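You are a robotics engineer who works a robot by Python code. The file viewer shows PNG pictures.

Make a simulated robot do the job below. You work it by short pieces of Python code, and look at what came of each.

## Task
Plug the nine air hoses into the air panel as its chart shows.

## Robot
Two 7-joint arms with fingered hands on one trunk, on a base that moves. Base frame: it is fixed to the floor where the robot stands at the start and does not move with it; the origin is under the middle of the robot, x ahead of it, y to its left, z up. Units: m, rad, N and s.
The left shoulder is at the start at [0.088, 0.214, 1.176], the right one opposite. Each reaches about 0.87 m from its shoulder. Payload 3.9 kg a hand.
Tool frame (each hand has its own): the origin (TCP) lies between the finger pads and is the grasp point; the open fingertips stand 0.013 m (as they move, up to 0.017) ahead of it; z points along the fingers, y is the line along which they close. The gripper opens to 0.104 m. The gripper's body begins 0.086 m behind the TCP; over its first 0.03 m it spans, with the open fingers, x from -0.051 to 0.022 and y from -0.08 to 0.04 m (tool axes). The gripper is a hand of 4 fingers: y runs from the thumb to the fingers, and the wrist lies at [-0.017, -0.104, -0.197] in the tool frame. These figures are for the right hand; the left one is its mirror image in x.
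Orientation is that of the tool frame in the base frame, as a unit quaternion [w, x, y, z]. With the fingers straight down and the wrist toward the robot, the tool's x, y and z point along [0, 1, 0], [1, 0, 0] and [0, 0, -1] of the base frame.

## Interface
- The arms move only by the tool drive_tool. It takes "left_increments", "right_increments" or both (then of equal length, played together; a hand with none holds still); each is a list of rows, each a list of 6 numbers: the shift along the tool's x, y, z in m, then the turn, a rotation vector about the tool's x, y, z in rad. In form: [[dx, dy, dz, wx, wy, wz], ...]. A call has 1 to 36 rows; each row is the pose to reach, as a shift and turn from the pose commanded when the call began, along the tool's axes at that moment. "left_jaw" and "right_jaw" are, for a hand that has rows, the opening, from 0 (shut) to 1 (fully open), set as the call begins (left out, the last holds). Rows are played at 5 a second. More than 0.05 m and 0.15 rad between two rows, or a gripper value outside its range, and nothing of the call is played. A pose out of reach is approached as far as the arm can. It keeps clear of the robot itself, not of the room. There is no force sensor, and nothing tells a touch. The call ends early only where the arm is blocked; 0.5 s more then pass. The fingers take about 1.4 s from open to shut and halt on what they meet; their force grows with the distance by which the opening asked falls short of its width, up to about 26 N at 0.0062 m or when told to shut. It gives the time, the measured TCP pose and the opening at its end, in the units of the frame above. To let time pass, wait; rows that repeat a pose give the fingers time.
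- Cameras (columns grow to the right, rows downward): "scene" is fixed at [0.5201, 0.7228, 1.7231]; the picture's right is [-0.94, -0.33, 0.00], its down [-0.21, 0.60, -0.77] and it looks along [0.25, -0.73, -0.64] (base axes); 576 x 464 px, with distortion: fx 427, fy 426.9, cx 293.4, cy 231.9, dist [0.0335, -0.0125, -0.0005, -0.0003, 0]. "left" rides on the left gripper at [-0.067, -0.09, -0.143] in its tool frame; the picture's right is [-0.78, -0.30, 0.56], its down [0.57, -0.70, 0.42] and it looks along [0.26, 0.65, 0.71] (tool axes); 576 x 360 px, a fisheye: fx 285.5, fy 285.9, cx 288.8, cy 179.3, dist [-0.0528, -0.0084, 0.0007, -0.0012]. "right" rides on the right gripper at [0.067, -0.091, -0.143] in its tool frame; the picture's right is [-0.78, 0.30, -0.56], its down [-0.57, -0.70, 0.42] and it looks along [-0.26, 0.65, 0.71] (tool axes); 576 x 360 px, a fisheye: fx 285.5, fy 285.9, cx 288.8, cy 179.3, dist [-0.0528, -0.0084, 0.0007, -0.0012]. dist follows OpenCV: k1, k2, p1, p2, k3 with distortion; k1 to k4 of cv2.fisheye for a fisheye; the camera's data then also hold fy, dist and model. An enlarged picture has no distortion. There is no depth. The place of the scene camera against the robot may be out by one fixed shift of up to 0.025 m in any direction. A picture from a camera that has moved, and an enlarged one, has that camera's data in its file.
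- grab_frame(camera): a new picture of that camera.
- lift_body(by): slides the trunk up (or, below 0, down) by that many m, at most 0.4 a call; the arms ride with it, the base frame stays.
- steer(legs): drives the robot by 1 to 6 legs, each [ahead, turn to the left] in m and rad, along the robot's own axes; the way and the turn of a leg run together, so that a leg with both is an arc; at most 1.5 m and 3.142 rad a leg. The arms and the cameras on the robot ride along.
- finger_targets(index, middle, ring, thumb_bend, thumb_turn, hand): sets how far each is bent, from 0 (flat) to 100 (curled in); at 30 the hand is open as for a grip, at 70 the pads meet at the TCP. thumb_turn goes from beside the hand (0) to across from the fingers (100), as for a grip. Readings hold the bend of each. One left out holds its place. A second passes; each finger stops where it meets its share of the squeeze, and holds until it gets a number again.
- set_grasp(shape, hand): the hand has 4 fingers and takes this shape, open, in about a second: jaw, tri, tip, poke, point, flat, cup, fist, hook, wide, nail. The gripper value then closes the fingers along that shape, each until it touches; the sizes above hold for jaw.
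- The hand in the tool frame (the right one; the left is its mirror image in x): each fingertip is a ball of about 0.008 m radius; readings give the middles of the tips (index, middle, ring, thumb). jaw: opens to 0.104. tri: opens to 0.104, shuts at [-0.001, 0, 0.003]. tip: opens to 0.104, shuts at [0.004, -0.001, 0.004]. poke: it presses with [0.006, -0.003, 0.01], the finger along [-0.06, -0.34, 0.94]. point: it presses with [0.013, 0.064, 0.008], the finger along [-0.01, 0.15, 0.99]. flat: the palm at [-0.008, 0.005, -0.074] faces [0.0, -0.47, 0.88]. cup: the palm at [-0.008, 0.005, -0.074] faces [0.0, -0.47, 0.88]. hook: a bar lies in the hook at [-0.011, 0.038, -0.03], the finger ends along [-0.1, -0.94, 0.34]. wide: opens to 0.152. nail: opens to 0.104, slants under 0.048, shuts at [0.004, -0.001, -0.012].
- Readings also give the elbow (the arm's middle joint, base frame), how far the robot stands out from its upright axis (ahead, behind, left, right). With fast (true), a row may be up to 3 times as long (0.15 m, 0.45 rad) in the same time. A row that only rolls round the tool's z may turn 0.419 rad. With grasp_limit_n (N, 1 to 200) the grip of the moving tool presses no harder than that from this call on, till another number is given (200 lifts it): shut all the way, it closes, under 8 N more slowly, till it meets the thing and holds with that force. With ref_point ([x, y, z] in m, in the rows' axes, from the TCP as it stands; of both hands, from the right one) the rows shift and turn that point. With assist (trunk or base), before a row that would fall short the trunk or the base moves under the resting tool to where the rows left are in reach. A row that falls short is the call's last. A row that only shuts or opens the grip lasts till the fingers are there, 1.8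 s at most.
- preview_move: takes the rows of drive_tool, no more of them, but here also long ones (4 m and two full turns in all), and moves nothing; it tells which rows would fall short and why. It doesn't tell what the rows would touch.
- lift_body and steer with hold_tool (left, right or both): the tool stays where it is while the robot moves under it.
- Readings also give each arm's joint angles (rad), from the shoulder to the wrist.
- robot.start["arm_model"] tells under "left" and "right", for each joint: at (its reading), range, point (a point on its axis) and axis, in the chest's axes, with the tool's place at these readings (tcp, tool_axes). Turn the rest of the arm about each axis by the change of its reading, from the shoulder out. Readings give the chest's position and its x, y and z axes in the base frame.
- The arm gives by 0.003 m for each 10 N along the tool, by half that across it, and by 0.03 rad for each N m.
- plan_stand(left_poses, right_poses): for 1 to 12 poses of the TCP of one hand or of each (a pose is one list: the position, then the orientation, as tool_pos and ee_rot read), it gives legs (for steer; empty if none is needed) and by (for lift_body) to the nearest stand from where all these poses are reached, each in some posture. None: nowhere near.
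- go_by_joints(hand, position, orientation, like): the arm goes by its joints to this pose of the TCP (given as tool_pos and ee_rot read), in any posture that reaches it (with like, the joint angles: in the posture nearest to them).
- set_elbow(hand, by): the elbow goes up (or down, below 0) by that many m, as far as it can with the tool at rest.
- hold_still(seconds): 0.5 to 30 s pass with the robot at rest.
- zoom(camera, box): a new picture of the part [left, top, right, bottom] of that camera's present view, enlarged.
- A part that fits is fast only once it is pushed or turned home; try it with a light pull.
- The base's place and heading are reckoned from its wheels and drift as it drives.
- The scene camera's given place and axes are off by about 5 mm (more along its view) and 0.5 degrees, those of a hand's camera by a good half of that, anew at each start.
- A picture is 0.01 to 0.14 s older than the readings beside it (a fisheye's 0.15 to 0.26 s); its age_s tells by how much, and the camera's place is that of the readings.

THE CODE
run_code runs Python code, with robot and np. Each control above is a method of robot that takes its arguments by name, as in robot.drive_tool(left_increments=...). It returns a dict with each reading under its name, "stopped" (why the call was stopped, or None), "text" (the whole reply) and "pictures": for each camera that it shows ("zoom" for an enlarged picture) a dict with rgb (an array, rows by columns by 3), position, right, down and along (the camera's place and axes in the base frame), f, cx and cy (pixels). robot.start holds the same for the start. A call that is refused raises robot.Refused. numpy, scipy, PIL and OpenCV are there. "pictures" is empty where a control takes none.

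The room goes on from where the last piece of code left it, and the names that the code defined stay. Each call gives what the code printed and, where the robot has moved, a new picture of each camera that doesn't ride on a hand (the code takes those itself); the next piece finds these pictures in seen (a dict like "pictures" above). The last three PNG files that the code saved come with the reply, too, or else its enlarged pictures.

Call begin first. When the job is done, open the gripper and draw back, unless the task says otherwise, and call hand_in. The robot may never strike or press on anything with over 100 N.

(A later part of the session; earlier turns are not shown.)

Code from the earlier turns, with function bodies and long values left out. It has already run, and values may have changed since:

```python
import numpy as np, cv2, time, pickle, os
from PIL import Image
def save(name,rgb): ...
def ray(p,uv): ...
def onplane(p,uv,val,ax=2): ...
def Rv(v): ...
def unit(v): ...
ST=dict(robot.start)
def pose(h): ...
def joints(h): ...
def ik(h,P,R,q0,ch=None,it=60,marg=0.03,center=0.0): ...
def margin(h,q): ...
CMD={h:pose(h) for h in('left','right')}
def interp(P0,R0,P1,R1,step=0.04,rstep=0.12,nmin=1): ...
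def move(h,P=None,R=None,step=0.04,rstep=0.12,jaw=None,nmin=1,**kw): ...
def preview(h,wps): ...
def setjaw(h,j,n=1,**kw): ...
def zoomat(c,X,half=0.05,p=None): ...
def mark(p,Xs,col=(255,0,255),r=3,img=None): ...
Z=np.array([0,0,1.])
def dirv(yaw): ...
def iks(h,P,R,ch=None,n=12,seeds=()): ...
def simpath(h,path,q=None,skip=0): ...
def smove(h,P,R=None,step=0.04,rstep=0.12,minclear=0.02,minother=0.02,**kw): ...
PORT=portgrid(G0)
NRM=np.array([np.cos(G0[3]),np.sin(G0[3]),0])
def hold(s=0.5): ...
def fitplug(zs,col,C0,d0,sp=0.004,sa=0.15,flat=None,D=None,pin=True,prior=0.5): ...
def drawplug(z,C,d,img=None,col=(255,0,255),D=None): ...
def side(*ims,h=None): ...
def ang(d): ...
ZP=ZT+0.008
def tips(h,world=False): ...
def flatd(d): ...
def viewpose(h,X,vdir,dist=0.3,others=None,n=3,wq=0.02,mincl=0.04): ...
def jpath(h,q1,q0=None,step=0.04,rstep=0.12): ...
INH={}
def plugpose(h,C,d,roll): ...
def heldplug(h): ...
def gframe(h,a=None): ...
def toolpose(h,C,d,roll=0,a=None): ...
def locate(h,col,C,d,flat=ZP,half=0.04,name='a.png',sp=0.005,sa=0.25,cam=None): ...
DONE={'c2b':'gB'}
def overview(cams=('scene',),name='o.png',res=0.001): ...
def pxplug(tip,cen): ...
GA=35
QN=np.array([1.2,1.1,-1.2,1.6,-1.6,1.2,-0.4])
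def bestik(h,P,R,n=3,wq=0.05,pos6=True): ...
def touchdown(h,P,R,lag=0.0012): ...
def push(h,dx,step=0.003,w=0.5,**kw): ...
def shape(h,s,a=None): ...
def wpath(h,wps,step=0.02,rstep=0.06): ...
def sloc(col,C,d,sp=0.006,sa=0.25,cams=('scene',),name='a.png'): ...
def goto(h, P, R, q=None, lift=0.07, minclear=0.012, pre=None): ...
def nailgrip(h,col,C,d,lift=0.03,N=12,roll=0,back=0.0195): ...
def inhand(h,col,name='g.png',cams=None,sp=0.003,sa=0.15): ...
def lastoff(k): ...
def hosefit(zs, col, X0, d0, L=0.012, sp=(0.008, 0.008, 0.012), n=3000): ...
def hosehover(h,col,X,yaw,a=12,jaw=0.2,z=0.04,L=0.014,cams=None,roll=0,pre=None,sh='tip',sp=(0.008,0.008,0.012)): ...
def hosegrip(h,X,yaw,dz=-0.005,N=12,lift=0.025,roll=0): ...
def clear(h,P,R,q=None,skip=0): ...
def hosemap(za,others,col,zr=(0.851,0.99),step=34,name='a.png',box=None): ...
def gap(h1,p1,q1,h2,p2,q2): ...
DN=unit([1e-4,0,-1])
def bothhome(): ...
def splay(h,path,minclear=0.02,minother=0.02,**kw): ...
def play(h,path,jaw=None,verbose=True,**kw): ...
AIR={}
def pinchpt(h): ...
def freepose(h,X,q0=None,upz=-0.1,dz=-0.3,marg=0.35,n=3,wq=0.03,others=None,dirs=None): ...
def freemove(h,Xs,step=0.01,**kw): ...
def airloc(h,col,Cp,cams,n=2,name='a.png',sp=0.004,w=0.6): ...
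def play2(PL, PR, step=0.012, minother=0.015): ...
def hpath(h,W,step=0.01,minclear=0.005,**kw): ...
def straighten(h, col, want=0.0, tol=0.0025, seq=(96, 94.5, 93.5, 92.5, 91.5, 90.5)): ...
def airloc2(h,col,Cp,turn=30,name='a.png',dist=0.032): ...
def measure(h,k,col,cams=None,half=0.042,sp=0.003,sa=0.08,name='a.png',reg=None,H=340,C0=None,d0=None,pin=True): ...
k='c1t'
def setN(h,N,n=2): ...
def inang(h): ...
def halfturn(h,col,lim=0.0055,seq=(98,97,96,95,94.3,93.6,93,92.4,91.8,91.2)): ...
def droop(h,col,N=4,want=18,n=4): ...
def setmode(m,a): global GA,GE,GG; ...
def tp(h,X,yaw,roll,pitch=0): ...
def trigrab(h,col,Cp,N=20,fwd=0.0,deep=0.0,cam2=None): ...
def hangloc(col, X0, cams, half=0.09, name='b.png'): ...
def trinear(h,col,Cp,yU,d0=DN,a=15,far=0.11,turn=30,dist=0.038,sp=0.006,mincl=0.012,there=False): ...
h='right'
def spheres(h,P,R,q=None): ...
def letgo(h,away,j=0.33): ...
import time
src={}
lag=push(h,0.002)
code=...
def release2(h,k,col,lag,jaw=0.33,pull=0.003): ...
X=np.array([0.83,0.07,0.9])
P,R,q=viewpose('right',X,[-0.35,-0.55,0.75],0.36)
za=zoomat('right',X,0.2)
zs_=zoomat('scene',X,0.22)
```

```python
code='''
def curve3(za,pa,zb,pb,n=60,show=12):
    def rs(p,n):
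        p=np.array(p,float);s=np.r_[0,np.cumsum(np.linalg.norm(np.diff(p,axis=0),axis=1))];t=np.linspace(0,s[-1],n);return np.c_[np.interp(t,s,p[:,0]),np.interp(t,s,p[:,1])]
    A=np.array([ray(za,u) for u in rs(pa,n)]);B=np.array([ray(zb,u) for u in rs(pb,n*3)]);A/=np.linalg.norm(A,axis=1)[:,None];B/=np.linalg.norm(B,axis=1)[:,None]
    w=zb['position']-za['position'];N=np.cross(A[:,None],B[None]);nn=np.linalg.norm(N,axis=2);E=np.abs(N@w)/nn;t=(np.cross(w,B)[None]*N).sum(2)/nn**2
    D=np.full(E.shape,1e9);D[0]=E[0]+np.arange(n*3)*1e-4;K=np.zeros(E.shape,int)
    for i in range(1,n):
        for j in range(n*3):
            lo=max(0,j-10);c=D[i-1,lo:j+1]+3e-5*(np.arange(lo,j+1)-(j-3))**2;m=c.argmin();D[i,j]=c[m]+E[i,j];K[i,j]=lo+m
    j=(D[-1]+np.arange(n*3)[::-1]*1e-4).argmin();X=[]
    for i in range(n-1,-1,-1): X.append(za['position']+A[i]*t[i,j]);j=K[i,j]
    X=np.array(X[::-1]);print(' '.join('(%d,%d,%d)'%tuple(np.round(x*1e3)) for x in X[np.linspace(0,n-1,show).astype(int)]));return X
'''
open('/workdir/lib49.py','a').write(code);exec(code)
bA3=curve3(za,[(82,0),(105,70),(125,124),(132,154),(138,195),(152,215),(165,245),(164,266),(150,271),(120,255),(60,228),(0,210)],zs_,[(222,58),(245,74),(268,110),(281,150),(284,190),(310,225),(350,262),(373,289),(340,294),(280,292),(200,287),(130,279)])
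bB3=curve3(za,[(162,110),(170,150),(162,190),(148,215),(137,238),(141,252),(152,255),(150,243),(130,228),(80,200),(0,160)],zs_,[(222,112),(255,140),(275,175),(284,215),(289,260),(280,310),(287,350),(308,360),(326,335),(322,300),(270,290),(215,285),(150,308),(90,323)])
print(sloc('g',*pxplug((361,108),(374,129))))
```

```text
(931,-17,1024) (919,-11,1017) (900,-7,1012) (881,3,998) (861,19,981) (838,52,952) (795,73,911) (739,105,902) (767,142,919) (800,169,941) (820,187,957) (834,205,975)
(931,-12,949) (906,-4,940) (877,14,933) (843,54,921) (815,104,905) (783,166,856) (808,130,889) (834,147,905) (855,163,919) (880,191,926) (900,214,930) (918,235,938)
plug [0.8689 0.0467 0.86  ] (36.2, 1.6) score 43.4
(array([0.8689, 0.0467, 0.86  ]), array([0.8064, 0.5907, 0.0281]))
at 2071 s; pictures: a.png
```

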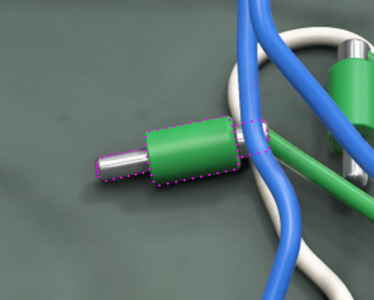

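```python
keep=dict(INH)
def tabl(mode,ks):
    for k_ in ks:
        for h_ in ('left','right'):
            sx=1 if h_=='right' else -1
            if mode=='tri': setmode('tri',15);INH[h_]=(np.array([sx*0.008,-0.001,0.003]),unit([sx*0.96,-0.13,0.25]))
            else: setmode('nail',24);INH[h_]=(np.array([sx*0.022,-0.007,-0.005]),unit([sx*0.92,-0.2,0.33]))
            out=[]
            for roll in (-30,-15,0,15,27,40,55,70):
                P,R=plugpose(h_,PORT[k_]-NRM*0.0125,NRM,roll);o=iks(h_,P,R,None,2,[QN]);o=[q for q in o if q[5]>0.25]
                if not o: out.append('%d: --'%roll);continue
                q=max(o,key=lambda q:margin(h_,q));c=clear(h_,P,R,q,13);out.append('%d:%.0f(%d/%d) m%.1f'%(roll,c[0]*1e3,c[1][0],c[1][1],margin(h_,q)))
            print(mode,k_,h_,' | '.join(out))
t0=time.time();tabl('tri',['1B','1A','c3b','5B','c4b','c4t','c5t','3A','4A','5A']);print(time.time()-t0)
INH.update(keep)
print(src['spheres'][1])
```

```text
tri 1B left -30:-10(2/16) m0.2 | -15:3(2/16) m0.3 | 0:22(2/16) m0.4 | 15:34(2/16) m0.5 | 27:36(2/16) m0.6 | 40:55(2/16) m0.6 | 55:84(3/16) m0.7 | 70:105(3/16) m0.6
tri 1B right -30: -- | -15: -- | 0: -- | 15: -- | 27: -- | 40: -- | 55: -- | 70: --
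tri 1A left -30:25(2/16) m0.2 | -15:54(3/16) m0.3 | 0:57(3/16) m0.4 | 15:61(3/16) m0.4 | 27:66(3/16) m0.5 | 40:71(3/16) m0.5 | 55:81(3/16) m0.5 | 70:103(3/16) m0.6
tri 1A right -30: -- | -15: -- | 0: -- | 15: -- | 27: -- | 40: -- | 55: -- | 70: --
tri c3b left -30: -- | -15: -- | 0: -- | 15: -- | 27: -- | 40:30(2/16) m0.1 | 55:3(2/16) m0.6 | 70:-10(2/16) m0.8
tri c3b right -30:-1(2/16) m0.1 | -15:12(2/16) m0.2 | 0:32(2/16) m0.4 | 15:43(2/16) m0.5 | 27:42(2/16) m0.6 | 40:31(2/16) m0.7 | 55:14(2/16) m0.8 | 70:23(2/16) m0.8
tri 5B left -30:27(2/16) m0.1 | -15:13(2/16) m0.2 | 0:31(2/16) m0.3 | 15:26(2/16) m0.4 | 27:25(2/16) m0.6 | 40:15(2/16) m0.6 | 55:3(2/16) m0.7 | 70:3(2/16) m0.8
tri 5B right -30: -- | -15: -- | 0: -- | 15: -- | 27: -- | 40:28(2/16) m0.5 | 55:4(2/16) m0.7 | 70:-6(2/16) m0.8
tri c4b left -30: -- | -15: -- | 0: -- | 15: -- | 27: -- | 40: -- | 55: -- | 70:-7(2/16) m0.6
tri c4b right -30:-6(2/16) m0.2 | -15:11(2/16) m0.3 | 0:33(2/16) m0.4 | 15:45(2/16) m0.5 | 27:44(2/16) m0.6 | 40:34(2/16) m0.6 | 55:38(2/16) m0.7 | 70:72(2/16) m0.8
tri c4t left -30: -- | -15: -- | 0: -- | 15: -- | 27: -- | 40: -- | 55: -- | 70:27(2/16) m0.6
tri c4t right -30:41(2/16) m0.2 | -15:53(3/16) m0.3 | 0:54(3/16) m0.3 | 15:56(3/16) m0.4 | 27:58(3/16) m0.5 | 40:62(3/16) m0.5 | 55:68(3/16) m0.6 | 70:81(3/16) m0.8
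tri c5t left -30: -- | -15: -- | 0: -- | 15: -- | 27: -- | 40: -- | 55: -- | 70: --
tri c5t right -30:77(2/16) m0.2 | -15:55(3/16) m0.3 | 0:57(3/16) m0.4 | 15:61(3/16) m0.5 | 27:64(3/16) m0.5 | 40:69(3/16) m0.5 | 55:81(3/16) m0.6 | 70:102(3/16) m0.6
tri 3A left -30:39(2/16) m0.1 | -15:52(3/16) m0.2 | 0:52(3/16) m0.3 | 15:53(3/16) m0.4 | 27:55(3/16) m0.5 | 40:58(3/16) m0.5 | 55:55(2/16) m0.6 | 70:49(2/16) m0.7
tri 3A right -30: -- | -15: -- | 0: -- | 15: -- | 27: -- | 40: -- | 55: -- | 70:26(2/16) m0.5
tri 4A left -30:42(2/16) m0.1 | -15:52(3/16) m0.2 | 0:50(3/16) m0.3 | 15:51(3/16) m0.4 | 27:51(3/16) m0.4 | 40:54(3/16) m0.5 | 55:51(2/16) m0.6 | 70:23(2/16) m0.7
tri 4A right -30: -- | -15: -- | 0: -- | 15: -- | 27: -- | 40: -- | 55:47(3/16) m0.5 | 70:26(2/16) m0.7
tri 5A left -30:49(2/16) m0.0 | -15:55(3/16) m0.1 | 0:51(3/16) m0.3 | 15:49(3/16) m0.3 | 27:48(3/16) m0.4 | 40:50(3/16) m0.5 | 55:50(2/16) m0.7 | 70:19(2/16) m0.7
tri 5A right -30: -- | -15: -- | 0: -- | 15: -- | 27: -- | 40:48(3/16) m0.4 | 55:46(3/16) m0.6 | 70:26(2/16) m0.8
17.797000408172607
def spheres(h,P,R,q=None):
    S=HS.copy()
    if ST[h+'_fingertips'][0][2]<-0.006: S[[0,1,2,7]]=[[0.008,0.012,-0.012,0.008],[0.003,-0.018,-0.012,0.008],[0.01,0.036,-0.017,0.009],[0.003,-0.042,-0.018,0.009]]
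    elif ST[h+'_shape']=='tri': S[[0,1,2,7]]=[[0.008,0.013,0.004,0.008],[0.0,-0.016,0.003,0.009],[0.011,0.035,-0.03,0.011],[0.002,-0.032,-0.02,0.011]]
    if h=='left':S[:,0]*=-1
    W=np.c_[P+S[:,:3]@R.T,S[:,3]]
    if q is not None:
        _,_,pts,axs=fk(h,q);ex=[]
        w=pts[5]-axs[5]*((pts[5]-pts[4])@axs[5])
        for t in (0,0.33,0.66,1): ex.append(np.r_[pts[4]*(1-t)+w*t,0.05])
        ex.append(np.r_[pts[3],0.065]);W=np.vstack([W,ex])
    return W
at 2071 s; pictures: none, as the robot has not moved
```

```python
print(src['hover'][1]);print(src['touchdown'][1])
h='right';C,d=sloc('g',*pxplug((384,178),(412,168)),name=None)
shape(h,'tip',25);setjaw(h,0.26);P,R=toolpose(h,C,flatd(d),0)
print(goto(h,P+np.array([0,-0.02,0.06]),R,minclear=0.006));hold()
C,d,_=locate(h,'g',C,d,half=0.07)
```

```text
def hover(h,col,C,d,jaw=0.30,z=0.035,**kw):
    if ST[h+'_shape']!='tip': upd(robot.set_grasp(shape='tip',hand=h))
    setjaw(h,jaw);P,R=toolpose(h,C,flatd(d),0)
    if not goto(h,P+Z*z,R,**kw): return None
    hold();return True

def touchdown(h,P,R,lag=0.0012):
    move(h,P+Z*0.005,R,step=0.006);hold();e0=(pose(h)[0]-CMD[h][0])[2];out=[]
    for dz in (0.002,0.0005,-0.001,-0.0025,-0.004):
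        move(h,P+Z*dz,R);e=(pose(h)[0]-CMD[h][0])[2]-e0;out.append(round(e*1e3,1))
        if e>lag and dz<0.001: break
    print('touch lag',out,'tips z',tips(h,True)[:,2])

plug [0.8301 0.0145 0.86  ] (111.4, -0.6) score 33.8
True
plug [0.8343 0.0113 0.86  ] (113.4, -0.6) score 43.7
at 2077 s; pictures: scene, a.png
```

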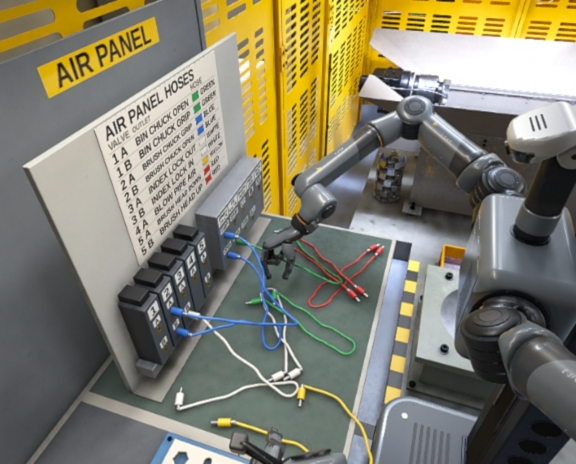

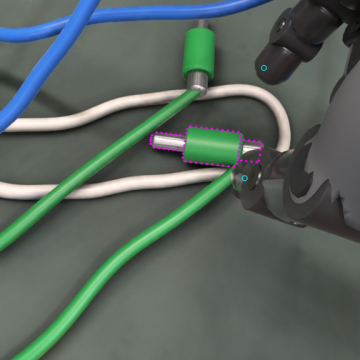

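```python
C2,d2=C,d
C,d=np.array([0.872,0.0445,ZP]),dirv(36)
shape(h,'tip',33);P,R=toolpose(h,C,d,0)
Pw=P-d*0.05+Z*0.035+np.array([0,-0.01,0])
print(simpath(h,interp(*CMD[h],Pw,R,0.02,0.1)), clear(h,P,R))
P0,R0=CMD[h]
print(splay(h,wpath(h,[(P0+np.array([-0.02,-0.03,0.01]),R0),(Pw+np.array([-0.01,-0.02,0.02]),R),(Pw,R)],0.02,0.1),minclear=0.006));hold()
C,d,_=locate(h,'g',C,d,half=0.07)
save('b.png',zoomat('scene',C+Z*0.05,0.12)['rgb'])
```

```text
{'err': np.float64(0.0), 'marg': 0.6, 'clear': (0.036, (0, 0)), 'other': 0.361, 'jump': 0.25, 'q': array([ 1.83,  0.6 , -1.79,  1.69, -2.01,  1.41, -0.2 ])} (0.0006577760989041701, (0, 0))
True
plug [0.8727 0.0442 0.86  ] (34.5, 0.3) score 14.6
at 2082 s; pictures: scene, a.png, b.png
```

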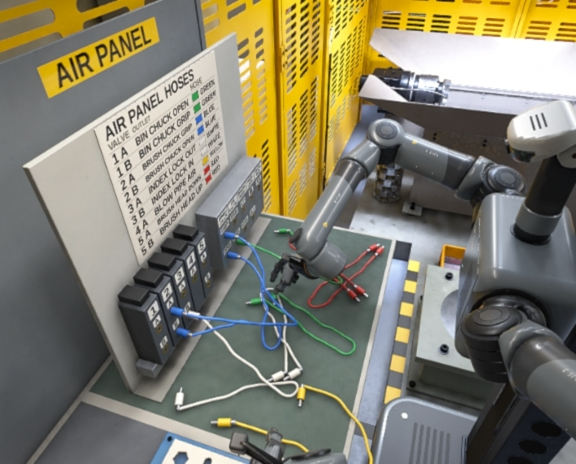

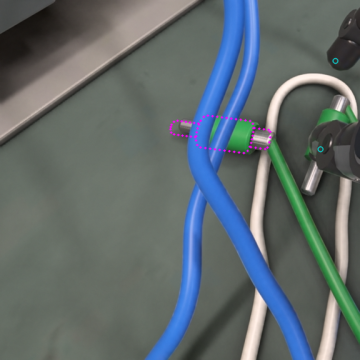

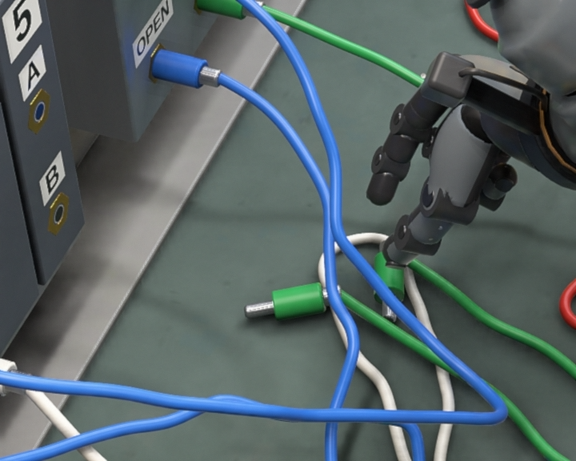

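```python
code='''
def carry(h,C,d,wps,fwd=0.003,N=6,openj=0.26,lift=0.045,up=0.02,via=0.02,rev=False):
    d0=flatd(d);X0=np.array([C[0],C[1],ZP])+d0*fwd;sg=-1 if rev else 1;P,R=toolpose(h,X0,d0*sg,0)
    W=[toolpose(h,np.array([x_,y_,ZP])+dirv(a_)*fwd,dirv(a_)*sg,0) for x_,y_,a_ in wps]
    W2=[(P+Z*up,R)]+[(p+Z*up,r) for p,r in W]+[W[-1]];path=[];cur=(P,R)
    for w in W2: path+=interp(*cur,*w,0.012,0.09);cur=w
    s=simpath(h,path,skip=8)
    if s['clear'][0]<0.006 or s['err']>0.002 or s['other']<0.012: print('NOT CARRIED',s);return False
    t=preview(h,[(P,R)]+W)['text']
    if not t.startswith('every row'): print('NOT CARRIED',t[:400]);return False
    move(h,P+Z*via,R,step=0.012);touchdown(h,P,R,0.001);setjaw(h,0.0,grasp_limit_n=N);hold();w0=ST[h+'_gripper_width'];dz=CMD[h][0][2]-P[2]+0.0015
    if w0>0.004: play(h,[(p+Z*dz,r) for p,r in path])
    else: print('NO GRIP')
    hold();print('width',w0,ST[h+'_gripper_width']);P,R=CMD[h];move(h,P-Z*0.001,R);setjaw(h,openj);move(h,P+Z*lift,R,step=0.015);hold();return w0>0.004
'''
open('/workdir/lib49.py','a').write(code);exec(code)
C=np.array([0.8727,0.0443,ZP]);d=dirv(35)
print(carry(h,C,d,[(0.835,0.0,30),(0.775,-0.03,5)],via=0.014))
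C,d,_=locate(h,'g',np.array([0.775,-0.03,ZP]),dirv(5),half=0.09,sp=0.008,sa=0.4)
overview()
```

```text
touch lag [np.float64(1.0), np.float64(2.4)] tips z [0.8644 0.8639]
width 0.0067 0.0055
True
plug [ 0.7682 -0.0471  0.86  ] (13.5, -0.1) score 9.1
at 2096 s; pictures: scene, a.png, o.png
```

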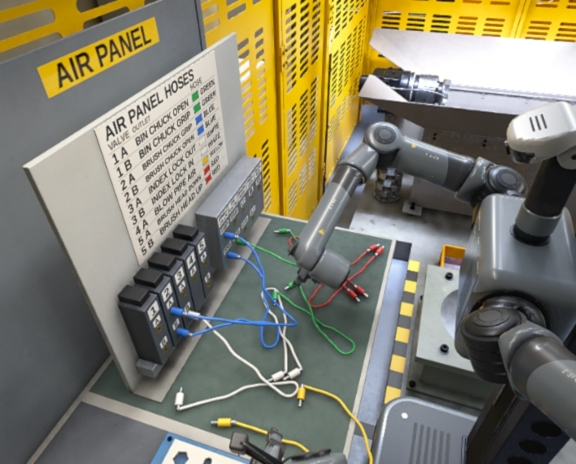

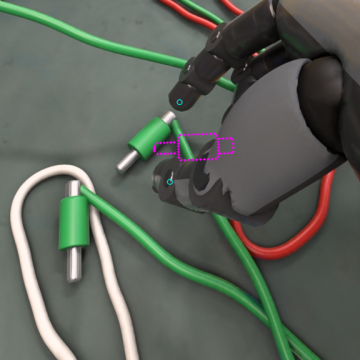

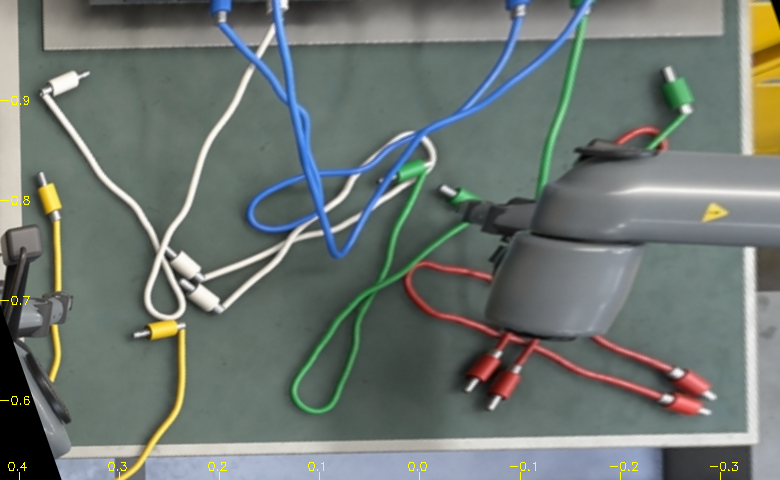

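```python
zz=zoomat(h,np.array([0.775,-0.03,ZP]),0.09);sc=zz['rgb'].shape[0]/360
C=onplane(zz,np.array([150,137])*sc,ZP);T=onplane(zz,np.array([120,168])*sc,ZP);d=unit(T-C);print(C,ang(d))
shape(h,'nail',20);setjaw(h,0.30);P,R=toolpose(h,C,d,0)
print(smove(h,P+Z*0.025,R,step=0.02,minclear=0.006));hold()
C,d,_=locate(h,'g',C,d,half=0.055)
```

```text
[ 0.8002 -0.0476  0.86  ] (61.0, 0.0)
True
plug [ 0.8009 -0.048   0.86  ] (60.4, 0.1) score 41.8
at 2101 s; pictures: scene, a.png
```

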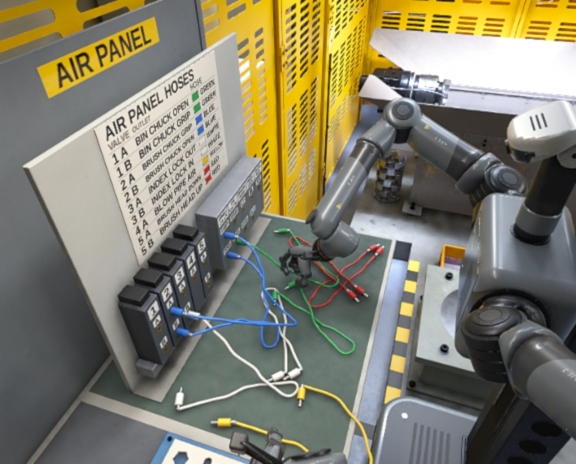

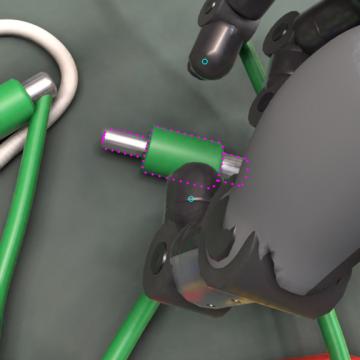

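```python
s=nailgrip(h,'g',C,d,lift=0.025,N=8,back=0.0)
save('b.png',zoomat('scene',C+Z*0.03,0.08)['rgb'])
```

```text
touch lag [np.float64(0.2), np.float64(0.6), np.float64(-0.5), np.float64(0.7), np.float64(2.6)] tips z [0.8606 0.8613]
width 0.006 0.0055
inhand [  1.5  -2.2 -12.6] [ 0.9  -0.37  0.24] score 29 tips [  8.3   7.   -9.9  -0.1 -19.1 -12.3]
at 2111 s; pictures: scene, g.png, b.png
```

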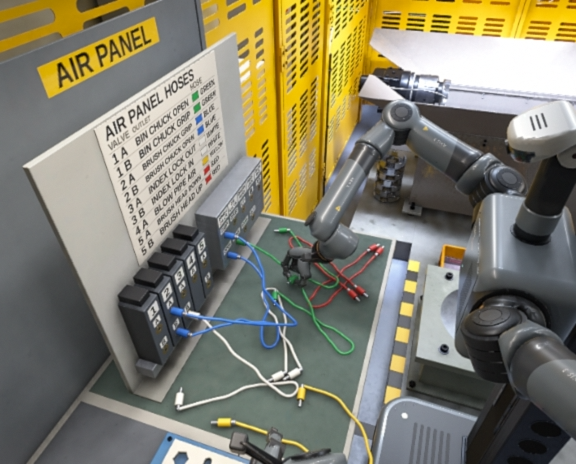

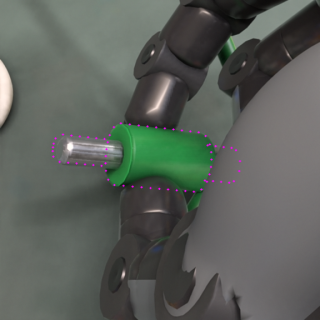

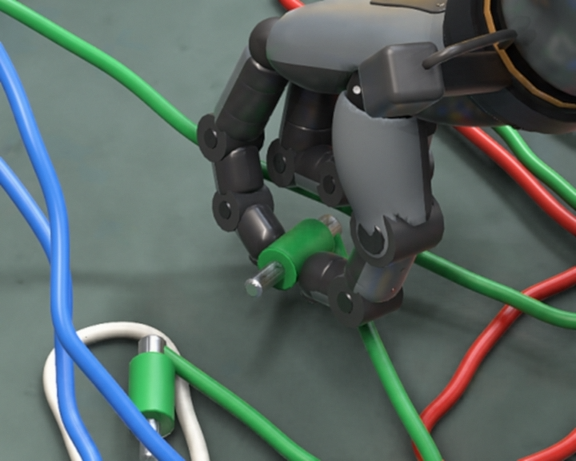

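```python
P,R=CMD[h];move(h,P+Z*0.06+np.array([-0.005,0,0]),R,step=0.008);hold();inhand(h,'g',sp=0.004,sa=0.4)
X=np.array([0.71,0.02,0.885])
shape('left','tip',25);setjaw('left',0.22)
Pl,Rl=toolpose('left',X,dirv(-55),0);print(goto('left',Pl+np.array([-0.03,0.05,0.07]),Rl,minclear=0.01));hold()
zl=zoomat('left',X+np.array([0.02,-0.02,0.02]),0.11);zs_=zoomat('scene',X+np.array([0.02,-0.02,0.02]),0.12);zr=zoomat('right',X+np.array([0.02,-0.02,0.02]),0.12)
save('b.png',side(zl['rgb'],zs_['rgb'],zr['rgb'],h=400))
G=hosemap(zl,[zs_,zr],'g',zr=(0.851,0.96),step=30)
```

```text
inhand [  1.4  -3.6 -14.8] [ 0.89 -0.44  0.09] score 34 tips [  8.3   7.   -9.9  -0.1 -19.1 -12.3]
NOT MOVED {'err': np.float64(0.0), 'marg': 0.13, 'clear': (0.096, (0, 0)), 'other': 0.004, 'jump': 0.1, 'q': array([ 1.95,  1.08, -1.7 ,  2.39, -1.96,  1.46, -0.4 ])}
False
0(836,1,851) 1(795,-46,945) 2(759,-34,915) 3(690,37,853) 4(801,-69,923) 5(731,19,941) 6(735,17,853) 7(699,-77,875) 8(655,107,898) 9(704,33,871) 10(711,25,851) 11(728,-80,880) 12(754,15,855) 13(746,-155,854) 14(737,-14,896) 15(792,4,856) 16(771,12,855) 17(813,-2,857) 18(728,-5,890) 19(747,-24,902) 20(720,3,882) 21(712,18,874) 22(869,-80,924) 23(737,17,954) 24(855,-79,919)
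at 2115 s; pictures: scene, g.png, b.png, a.png
```

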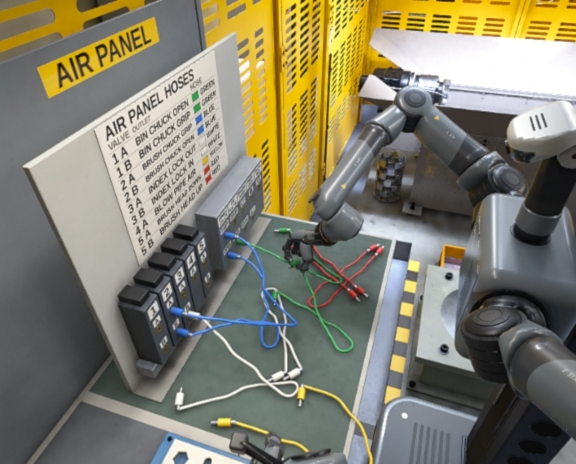

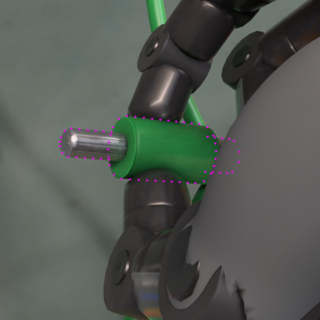

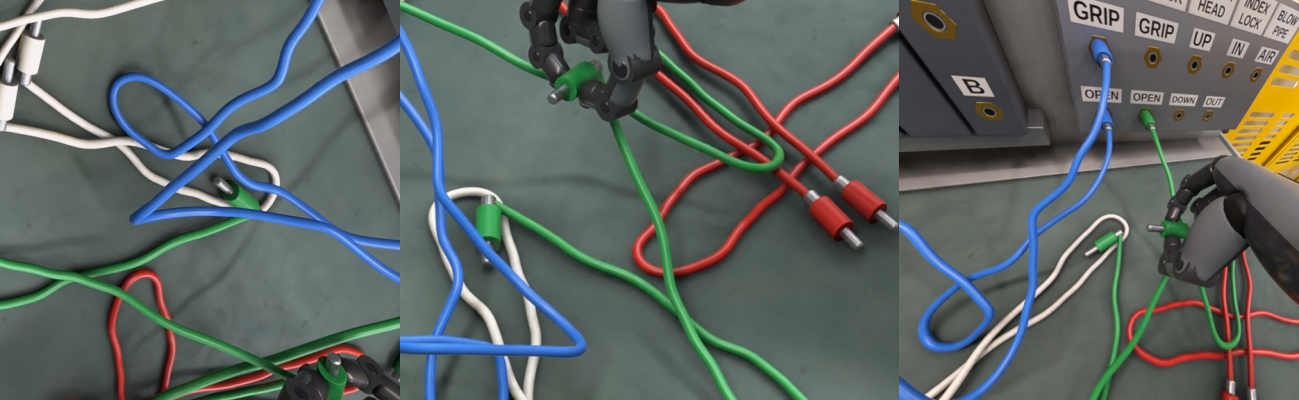

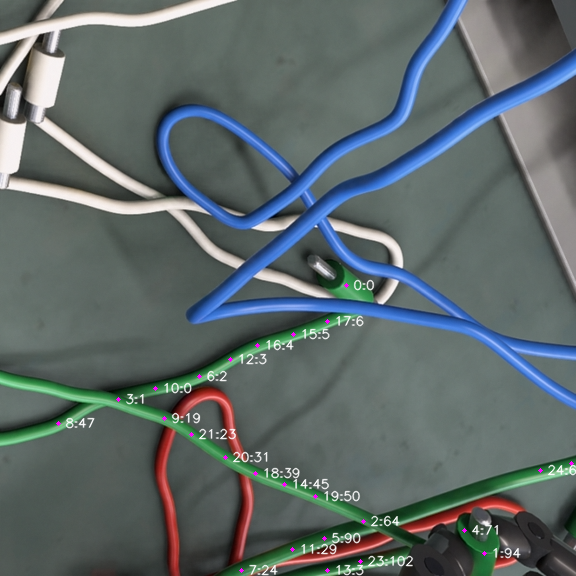

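```python
code='''
def sdist(A,B): return float((np.linalg.norm(A[:,None,:3]-B[None,:,:3],axis=2)-A[:,None,3]-B[None,:,3]).min())
def handat(h,P,R):
    q,e=ik(h,P,R,joints(h),it=60,center=0.2)
    return (spheres(h,P,R,q),margin(h,q),clear(h,P,R,q)[0],q) if e<1e-3 else None
'''
open('/workdir/lib49.py','a').write(code);exec(code)
Cr,dr=heldplug('right');P0,R0=CMD['right'];G0=P0+R0@np.array([0.004,-0.004,-0.012]);fw=flatd(R0@gframe('right',20)[1]);print(Cr,ang(dr),ang(fw))
X=np.array([0.716,0.011,0.873]);Ls={}
for yl in (-60,-45):
    for a_ in (15,33):
        setmode('tip',a_);P,R=toolpose('left',X,dirv(yl),0);q=bestik('left',P,R);Ls[yl,a_]=spheres('left',P,R,q);print(yl,a_,margin('left',q),clear('left',P,R,q))
for dy in (0,20,35):
    for ro in (0,15,30):
        Rr=Rv(Z*np.radians(dy))@Rv(fw*np.radians(ro));R=Rr@R0;P=G0+Rr@(P0-G0);o=handat('right',P,R)
        if o: print(dy,ro,'m %.2f cl %.3f'%o[1:3],{k_:round(sdist(o[0],v)*1e3) for k_,v in Ls.items()})
```

```text
[ 0.7944 -0.0495  0.9427] (76.5, 13.6) (63.3, 0.0)
-60 15 0.49635448784881175 (0.013771370442548512, (0, 0))
-60 33 0.298167504511226 (0.013657776098904182, (0, 0))
-45 15 0.5397958565003893 (0.013771370442548512, (0, 0))
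-45 33 0.41450258110689564 (0.013657776098904182, (0, 0))
0 0 m 0.55 cl 0.082 {(-60, 15): -66, (-60, 33): -9, (-45, 15): -78, (-45, 33): -28}
0 15 m 0.67 cl 0.075 {(-60, 15): -14, (-60, 33): 42, (-45, 15): -31, (-45, 33): 24}
0 30 m 0.81 cl 0.065 {(-60, 15): 37, (-60, 33): 83, (-45, 15): 18, (-45, 33): 75}
20 0 m 0.50 cl 0.082 {(-60, 15): -30, (-60, 33): 26, (-45, 15): -56, (-45, 33): -2}
20 15 m 0.69 cl 0.075 {(-60, 15): 10, (-60, 33): 67, (-45, 15): -12, (-45, 33): 45}
20 30 m 0.83 cl 0.065 {(-60, 15): 56, (-60, 33): 88, (-45, 15): 36, (-45, 33): 81}
35 0 m 0.53 cl 0.082 {(-60, 15): -8, (-60, 33): 38, (-45, 15): -26, (-45, 33): 27}
35 15 m 0.73 cl 0.075 {(-60, 15): 31, (-60, 33): 80, (-45, 15): 7, (-45, 33): 65}
35 30 m 0.82 cl 0.065 {(-60, 15): 66, (-60, 33): 90, (-45, 15): 50, (-45, 33): 82}
at 2115 s; pictures: none, as the robot has not moved
```

```python
Rr=Rv(Z*np.radians(8))@Rv(fw*np.radians(20));print(smove('right',G0+Rr@(P0-G0),Rr@R0,step=0.01,rstep=0.06));hold()
X1,d1=hosehover('left','g',np.array([0.718,0.006,0.880]),-60,a=28,jaw=0.22,z=0.04,cams=['left','scene'])
```

```text
True
hose [0.7266 0.0109 0.8809] (-48.7, 2.5) score -1.8
at 2123 s; pictures: scene, a.png
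```

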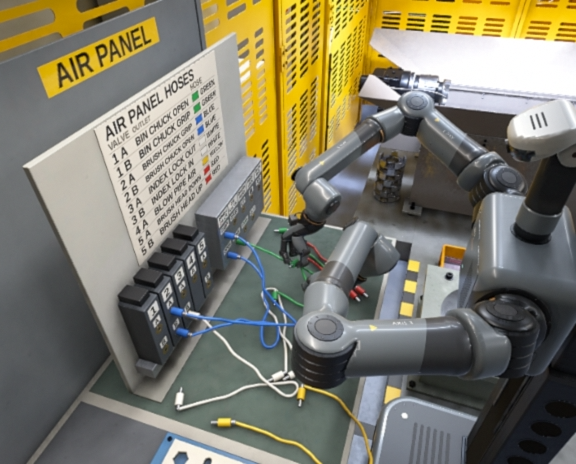

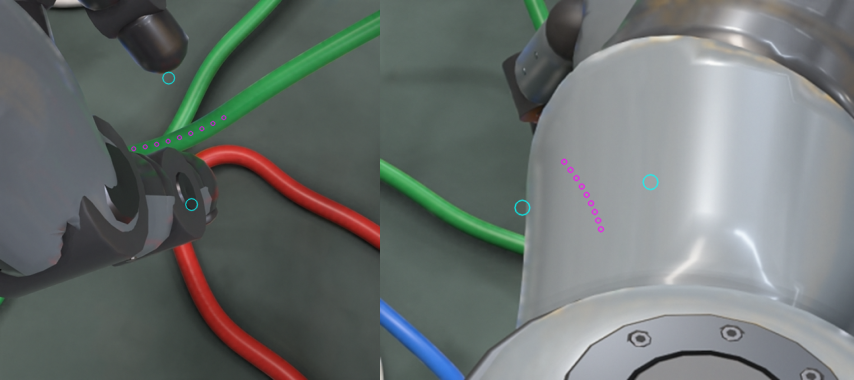

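```python
X=np.array([0.728,0.005,0.882]);zs=[zoomat(c,X,0.06) for c in ('left','right')]
X1,d1,s,Xs=hosefit(zs,'g',X,unit(dirv(-48)+Z*0.5),0.016,(0.008,0.008,0.01));print(X1,ang(d1),s)
T=tips('left',True);T=T-T.mean(0)+X1
save('a.png',side(*[mark(z_,T,(0,255,255),9,mark(z_,Xs,r=3)) for z_ in zs],h=420))
inhand('right','g',sp=0.004,sa=0.4);print(heldplug('right'))
```

```text
[0.7393 0.0124 0.8779] (-15.3, 42.2) 2.364509750189114
inhand [ -0.2  -4.5 -14.9] [ 0.87 -0.49 -0.08] score 30 tips [  8.3   7.   -9.9   0.  -17.8 -12. ]
(array([ 0.7934, -0.0501,  0.9418]), array([0.1618, 0.8719, 0.4621]))
at 2123 s; pictures: a.png, g.png
```

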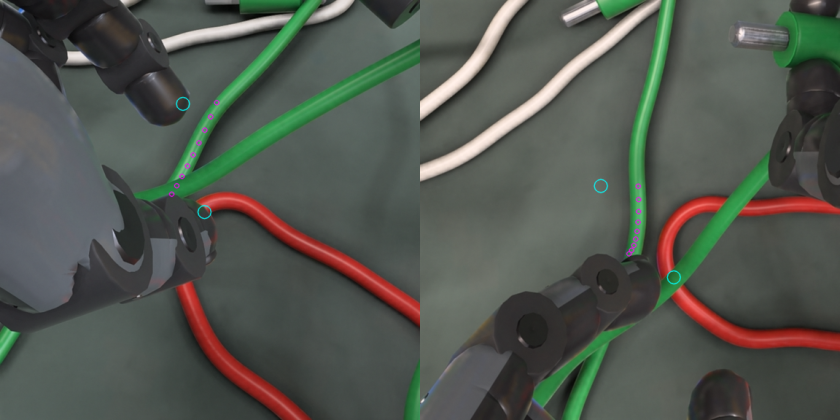

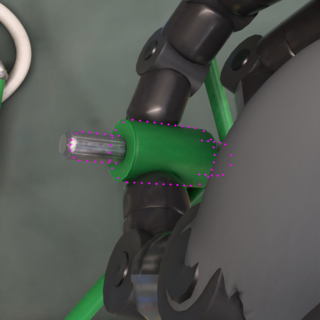

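```python
f_=zs[0]['rgb'].shape[0]/420
def line3(za,pa,zb,pb,f=1.0):
    # points of view a, met with the plane that a straight piece in view b spans
    n=np.cross(ray(zb,np.array(pb[0])*f),ray(zb,np.array(pb[1])*f));out=[]
    for u in pa:
        r=ray(za,np.array(u)*f);out.append(za['position']+r*((zb['position']-za['position'])@n)/(r@n))
    return np.array(out)
L=line3(zs[0],[(185,186),(215,172),(260,143),(330,98)],zs[1],[(245,297),(335,171)],f_);print(L, ang(unit(L[2]-L[0])))
print(tips('left',True))
```

```text
[[ 0.7203  0.0055  0.8975]
 [ 0.7273 -0.0013  0.8989]
 [ 0.7383 -0.0114  0.9046]
 [ 0.7551 -0.0265  0.9133]] (-43.1, 16.1)
[[ 0.7363  0.015   0.9215]
 [ 0.7016 -0.0076  0.9221]]
at 2123 s; pictures: none, as the robot has not moved
```

```python
setmode('tip',28);X=np.array([0.7245,0.005,0.884]);hosegrip('left',X,-50,dz=-0.007,N=14,lift=0.02)
save('a.png',side(*[zoomat(c,X+Z*0.02,0.06)['rgb'] for c in ('left','right')],h=400))
```

```text
tips [-7.   1.1  4.6 -0.3 -4.6  3. ]
at 2128 s; pictures: scene, a.png
```

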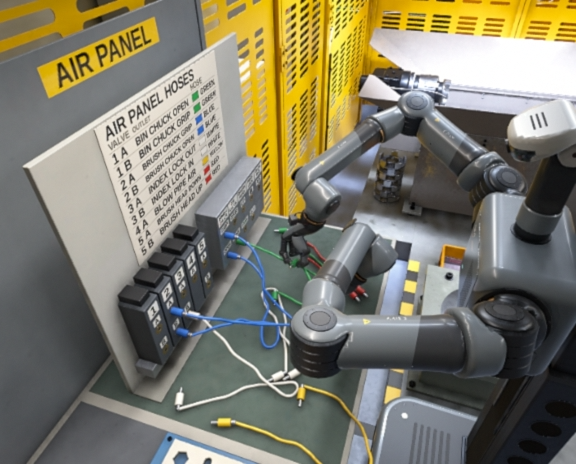

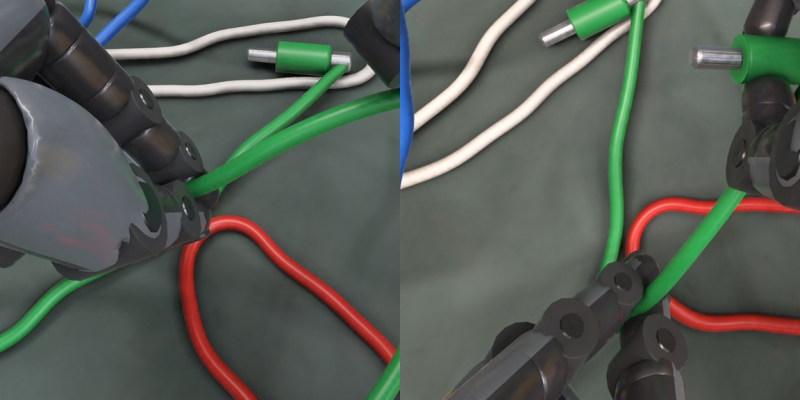

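```python
P,R=CMD['right'];print(smove('right',P-Z*0.062+np.array([0.008,0,0]),R,step=0.012,minclear=0.004,minother=0.01));hold()
setmode('nail',20);setjaw('right',0.4);hold();P,R=CMD['right'];print(smove('right',P+Z*0.05+np.array([0.005,-0.015,0]),R,step=0.015,minother=0.01), smove('right',P+Z*0.10+np.array([-0.03,-0.14,0]),R,minother=0.01))
print(hpath('left',[((0.745,-0.01,0.97),-55,0,0),((0.74,0.0,1.06),-70,10,0),((0.73,0.04,1.16),-90,20,0)],step=0.02));hold(1.5)
save('b.png',side(zoomat('scene',np.array([0.75,0,1.02]),0.22)['rgb'],zoomat('right',np.array([0.75,0,1.02]),0.22)['rgb'],h=450))
```

```text
True
True True
moved True
True
at 2141 s; pictures: scene, b.png
```

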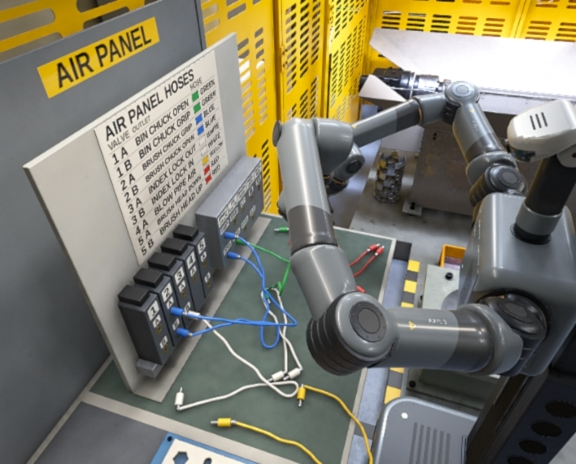

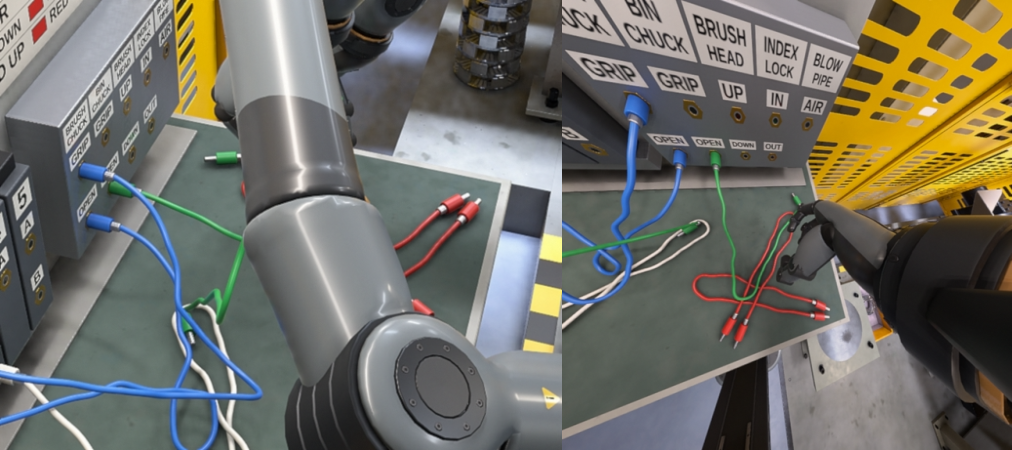

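```python
code='''
def viewhang(h,X,dist=0.25,vd=None):
    s=-1 if h=='right' else 1;P,R,q=viewpose(h,X,vd or [-0.1,s*0.95,0.3],dist);return splay(h,jpath(h,q),minclear=0.015,minother=0.015)
'''
open('/workdir/lib49.py','a').write(code);exec(code)
X0=np.array([0.73,0.0,1.04]);print(viewhang('right',X0,0.28));hold(1.0)
Cp=hangloc('g',X0,['left','right'],half=0.08)
```

```text
view right cost 0.000 dir [-0.1  -0.95  0.3 ] dist 0.28 q [ 1.72  2.01 -2.02  2.28 -0.91  0.9  -1.45] P [ 0.649 -0.163  0.983]
True
hang [ 0.7221 -0.0577  1.1334] [0.0012 0.0012]
at 2145 s; pictures: scene, b.png
```

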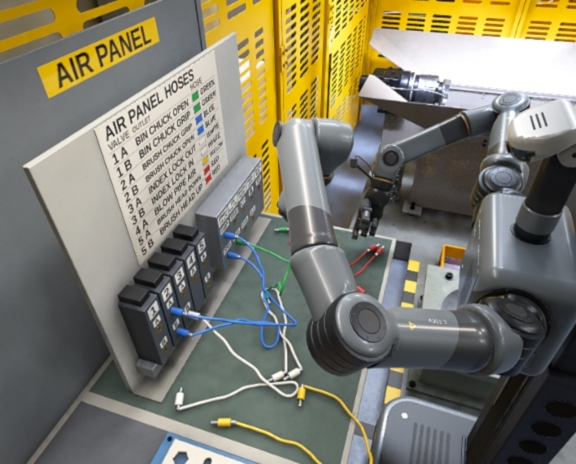

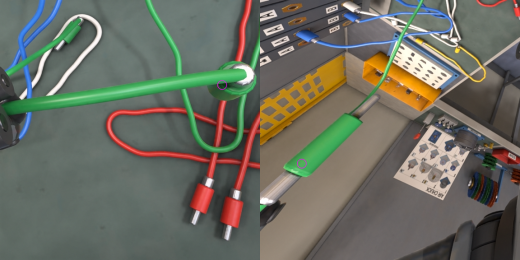

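```python
code='''
def hangfit(col,Cp,d0,cams=('left','right'),sp=0.004,sa=0.15,name='b.png',half=0.05):
    zs=[zoomat(c,Cp,half) for c in cams];C,d,s=fitplug(zs,col,Cp,d0,sp,sa);print(' hangfit',C,d.round(2),'%.0f'%s)
    if name: save(name,side(*[drawplug(z,C,d) for z in zs],h=300))
    return C,d
'''
open('/workdir/lib49.py','a').write(code);exec(code)
Cp=trinear('right','g',Cp+np.array([0,0,0.002]),-115)
if Cp is not None: Cp,dp=hangfit('g',Cp,AIR['dd'],sp=0.003,sa=0.1)
```

```text
first [ 0.7228 -0.0669  1.1243] [-0.04  0.08 -1.  ] 48
 two views [ 0.7207 -0.0633  1.1245] [-0.    0.03 -1.  ] 44 | again [ 0.7212 -0.0627  1.1242] 47
 hangfit [ 0.7212 -0.0634  1.1249] [ 0.01 -0.26 -0.97] 39
at 2158 s; pictures: scene, a.png, b.png
```

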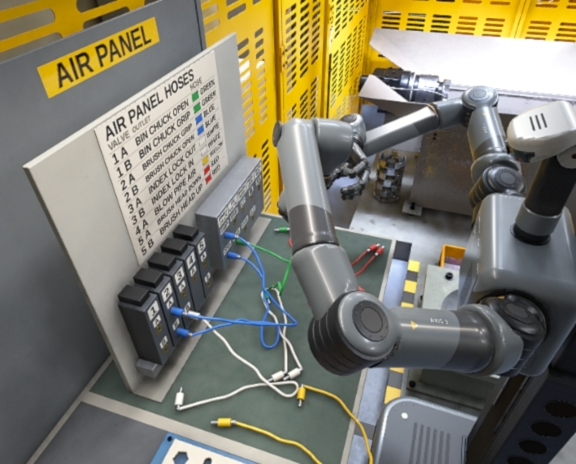

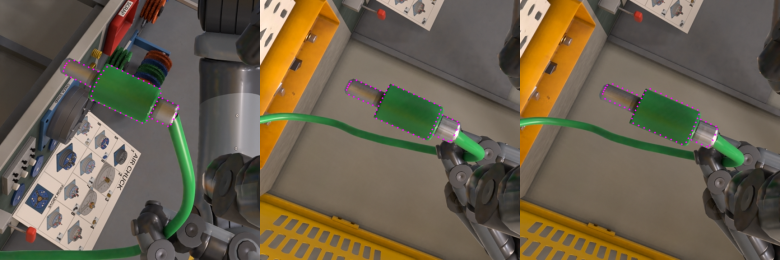

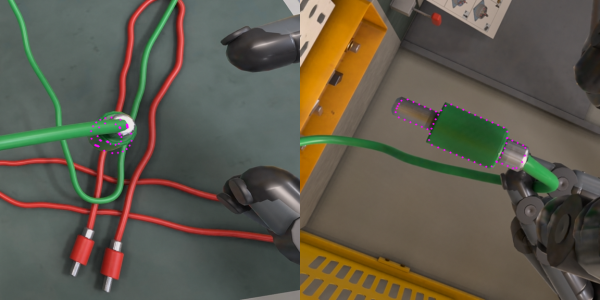

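```python
hold(2.0);Cp,dp=hangfit('g',Cp,DN,sp=0.003,sa=0.07)
AIR['dd']=unit(dp+DN);s=trigrab('right','g',Cp,N=20,deep=0.001)
```

```text
hangfit [ 0.7211 -0.0639  1.1248] [ 0.01 -0.2  -0.98] 36
w 0.0042 [[6.3, 7.0, 1.7], [-11.1, -0.9, 2.3], [0.8, -4.5, 0.1]]
inhand [6.1 4.9 0.4] [ 0.97 -0.    0.25] score 9 tips [ 6.3  7.   1.7  0.8 -4.5  0.1]
at 2166 s; pictures: scene, b.png, g.png
```

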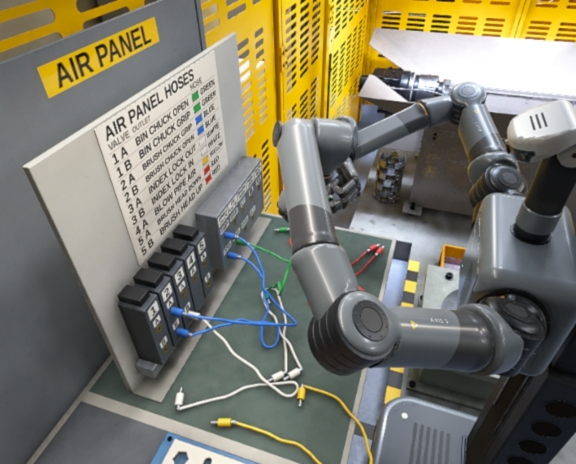

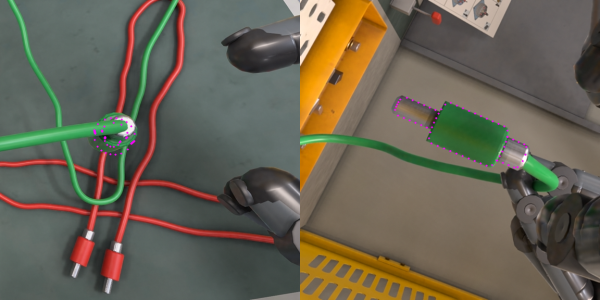

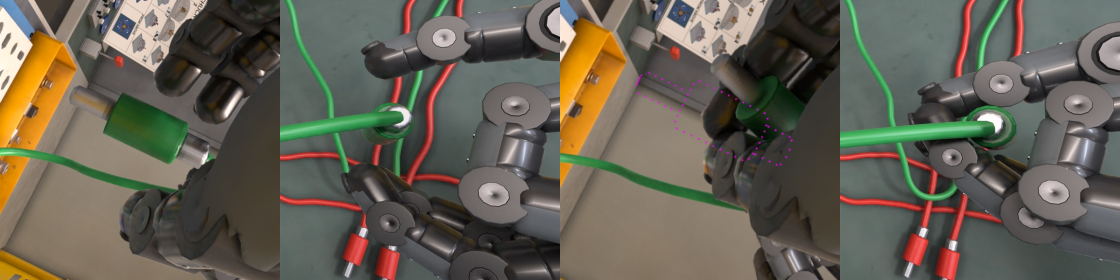

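```python
h='right';setjaw(h,0.36);hold(1.5);P,R=CMD[h];move(h,P+AIR['U']*0.005,R);hold(2.5)
T=np.array(ST[h+'_fingertips']);Pm,Rm=pose(h);TW=Pm+T[[0,1,3]]@Rm.T;print(T*1e3)
zs=[zoomat(c,Cp,0.04) for c in ('left','right')]
C_,d_,s=fitplug(zs,'g',Cp,DN,0.003,0.08);print(C_,d_,s,Rm.T@(C_-Pm)*1e3)
save('a.png',side(*[mark(z,TW,(0,255,255),9,drawplug(z,C_,d_)) for z in zs],h=450))
```

```text
[[  9.   26.4   4.1]
 [-11.2  26.1   4.7]
 [-29.7  -7.6 -54.1]
 [  0.  -27.6   3.5]]
[ 0.7227 -0.0647  1.1229] [ 0.0224 -0.2323 -0.9724] 40.80602538585663 [9.1219 0.1908 8.2674]
at 2173 s; pictures: scene, a.png
```

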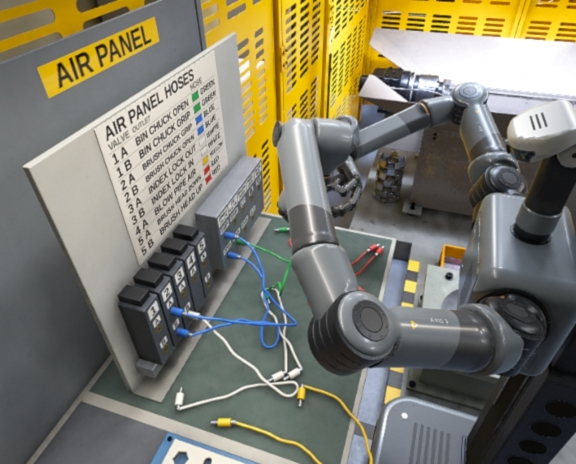

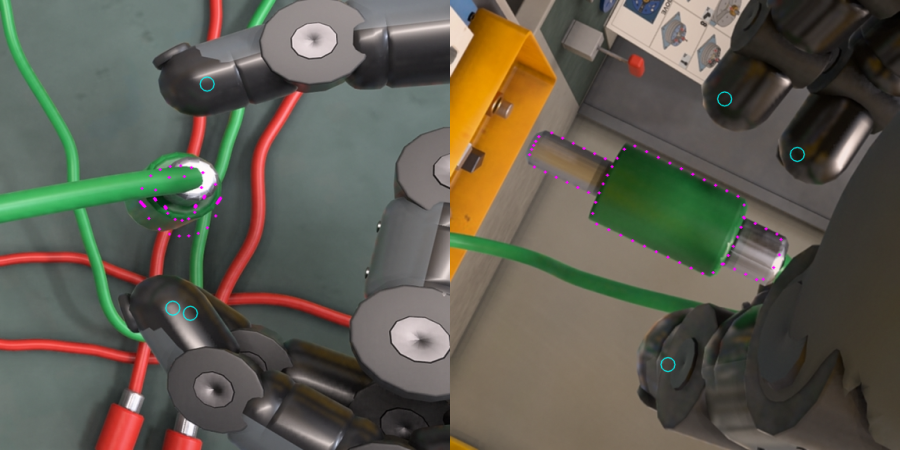

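```python
code='''
def triclose(h,col,dz=0.0,N=20):
    o='left' if h=='right' else 'right';sx=1 if h=='right' else -1;P,R=CMD[h]
    if dz: move(h,P-AIR['U']*dz,R);hold()
    setjaw(h,0.0,grasp_limit_n=N);hold();INH[h]=(np.array([sx*0.0085,-0.001,0.003]),unit([sx*0.96,-0.1,0.25]));print('w',ST[h+'_gripper_width'],(np.array(ST[h+'_fingertips'])[[0,1,3]]*1e3).round(1).tolist())
    s=inhand(h,col,'g.png',cams=[h],sp=0.002,sa=0.12);g=np.array(Image.open('g.png'));save('g.png',side(g,zoomat(o,heldplug(h)[0],0.04)['rgb'],h=360));return s
'''
open('/workdir/lib49.py','a').write(code);exec(code)
triclose('right','g',0.001)
```

```text
w 0.0051 [[7.7, 10.6, 3.6], [-10.9, 4.0, 3.8], [-2.0, -13.6, 2.1]]
inhand [10.8  0.3  6. ] [0.97 0.08 0.22] score 40 tips [  7.7  10.6   3.6  -2.  -13.6   2.1]
at 2176 s; pictures: scene, g.png
```

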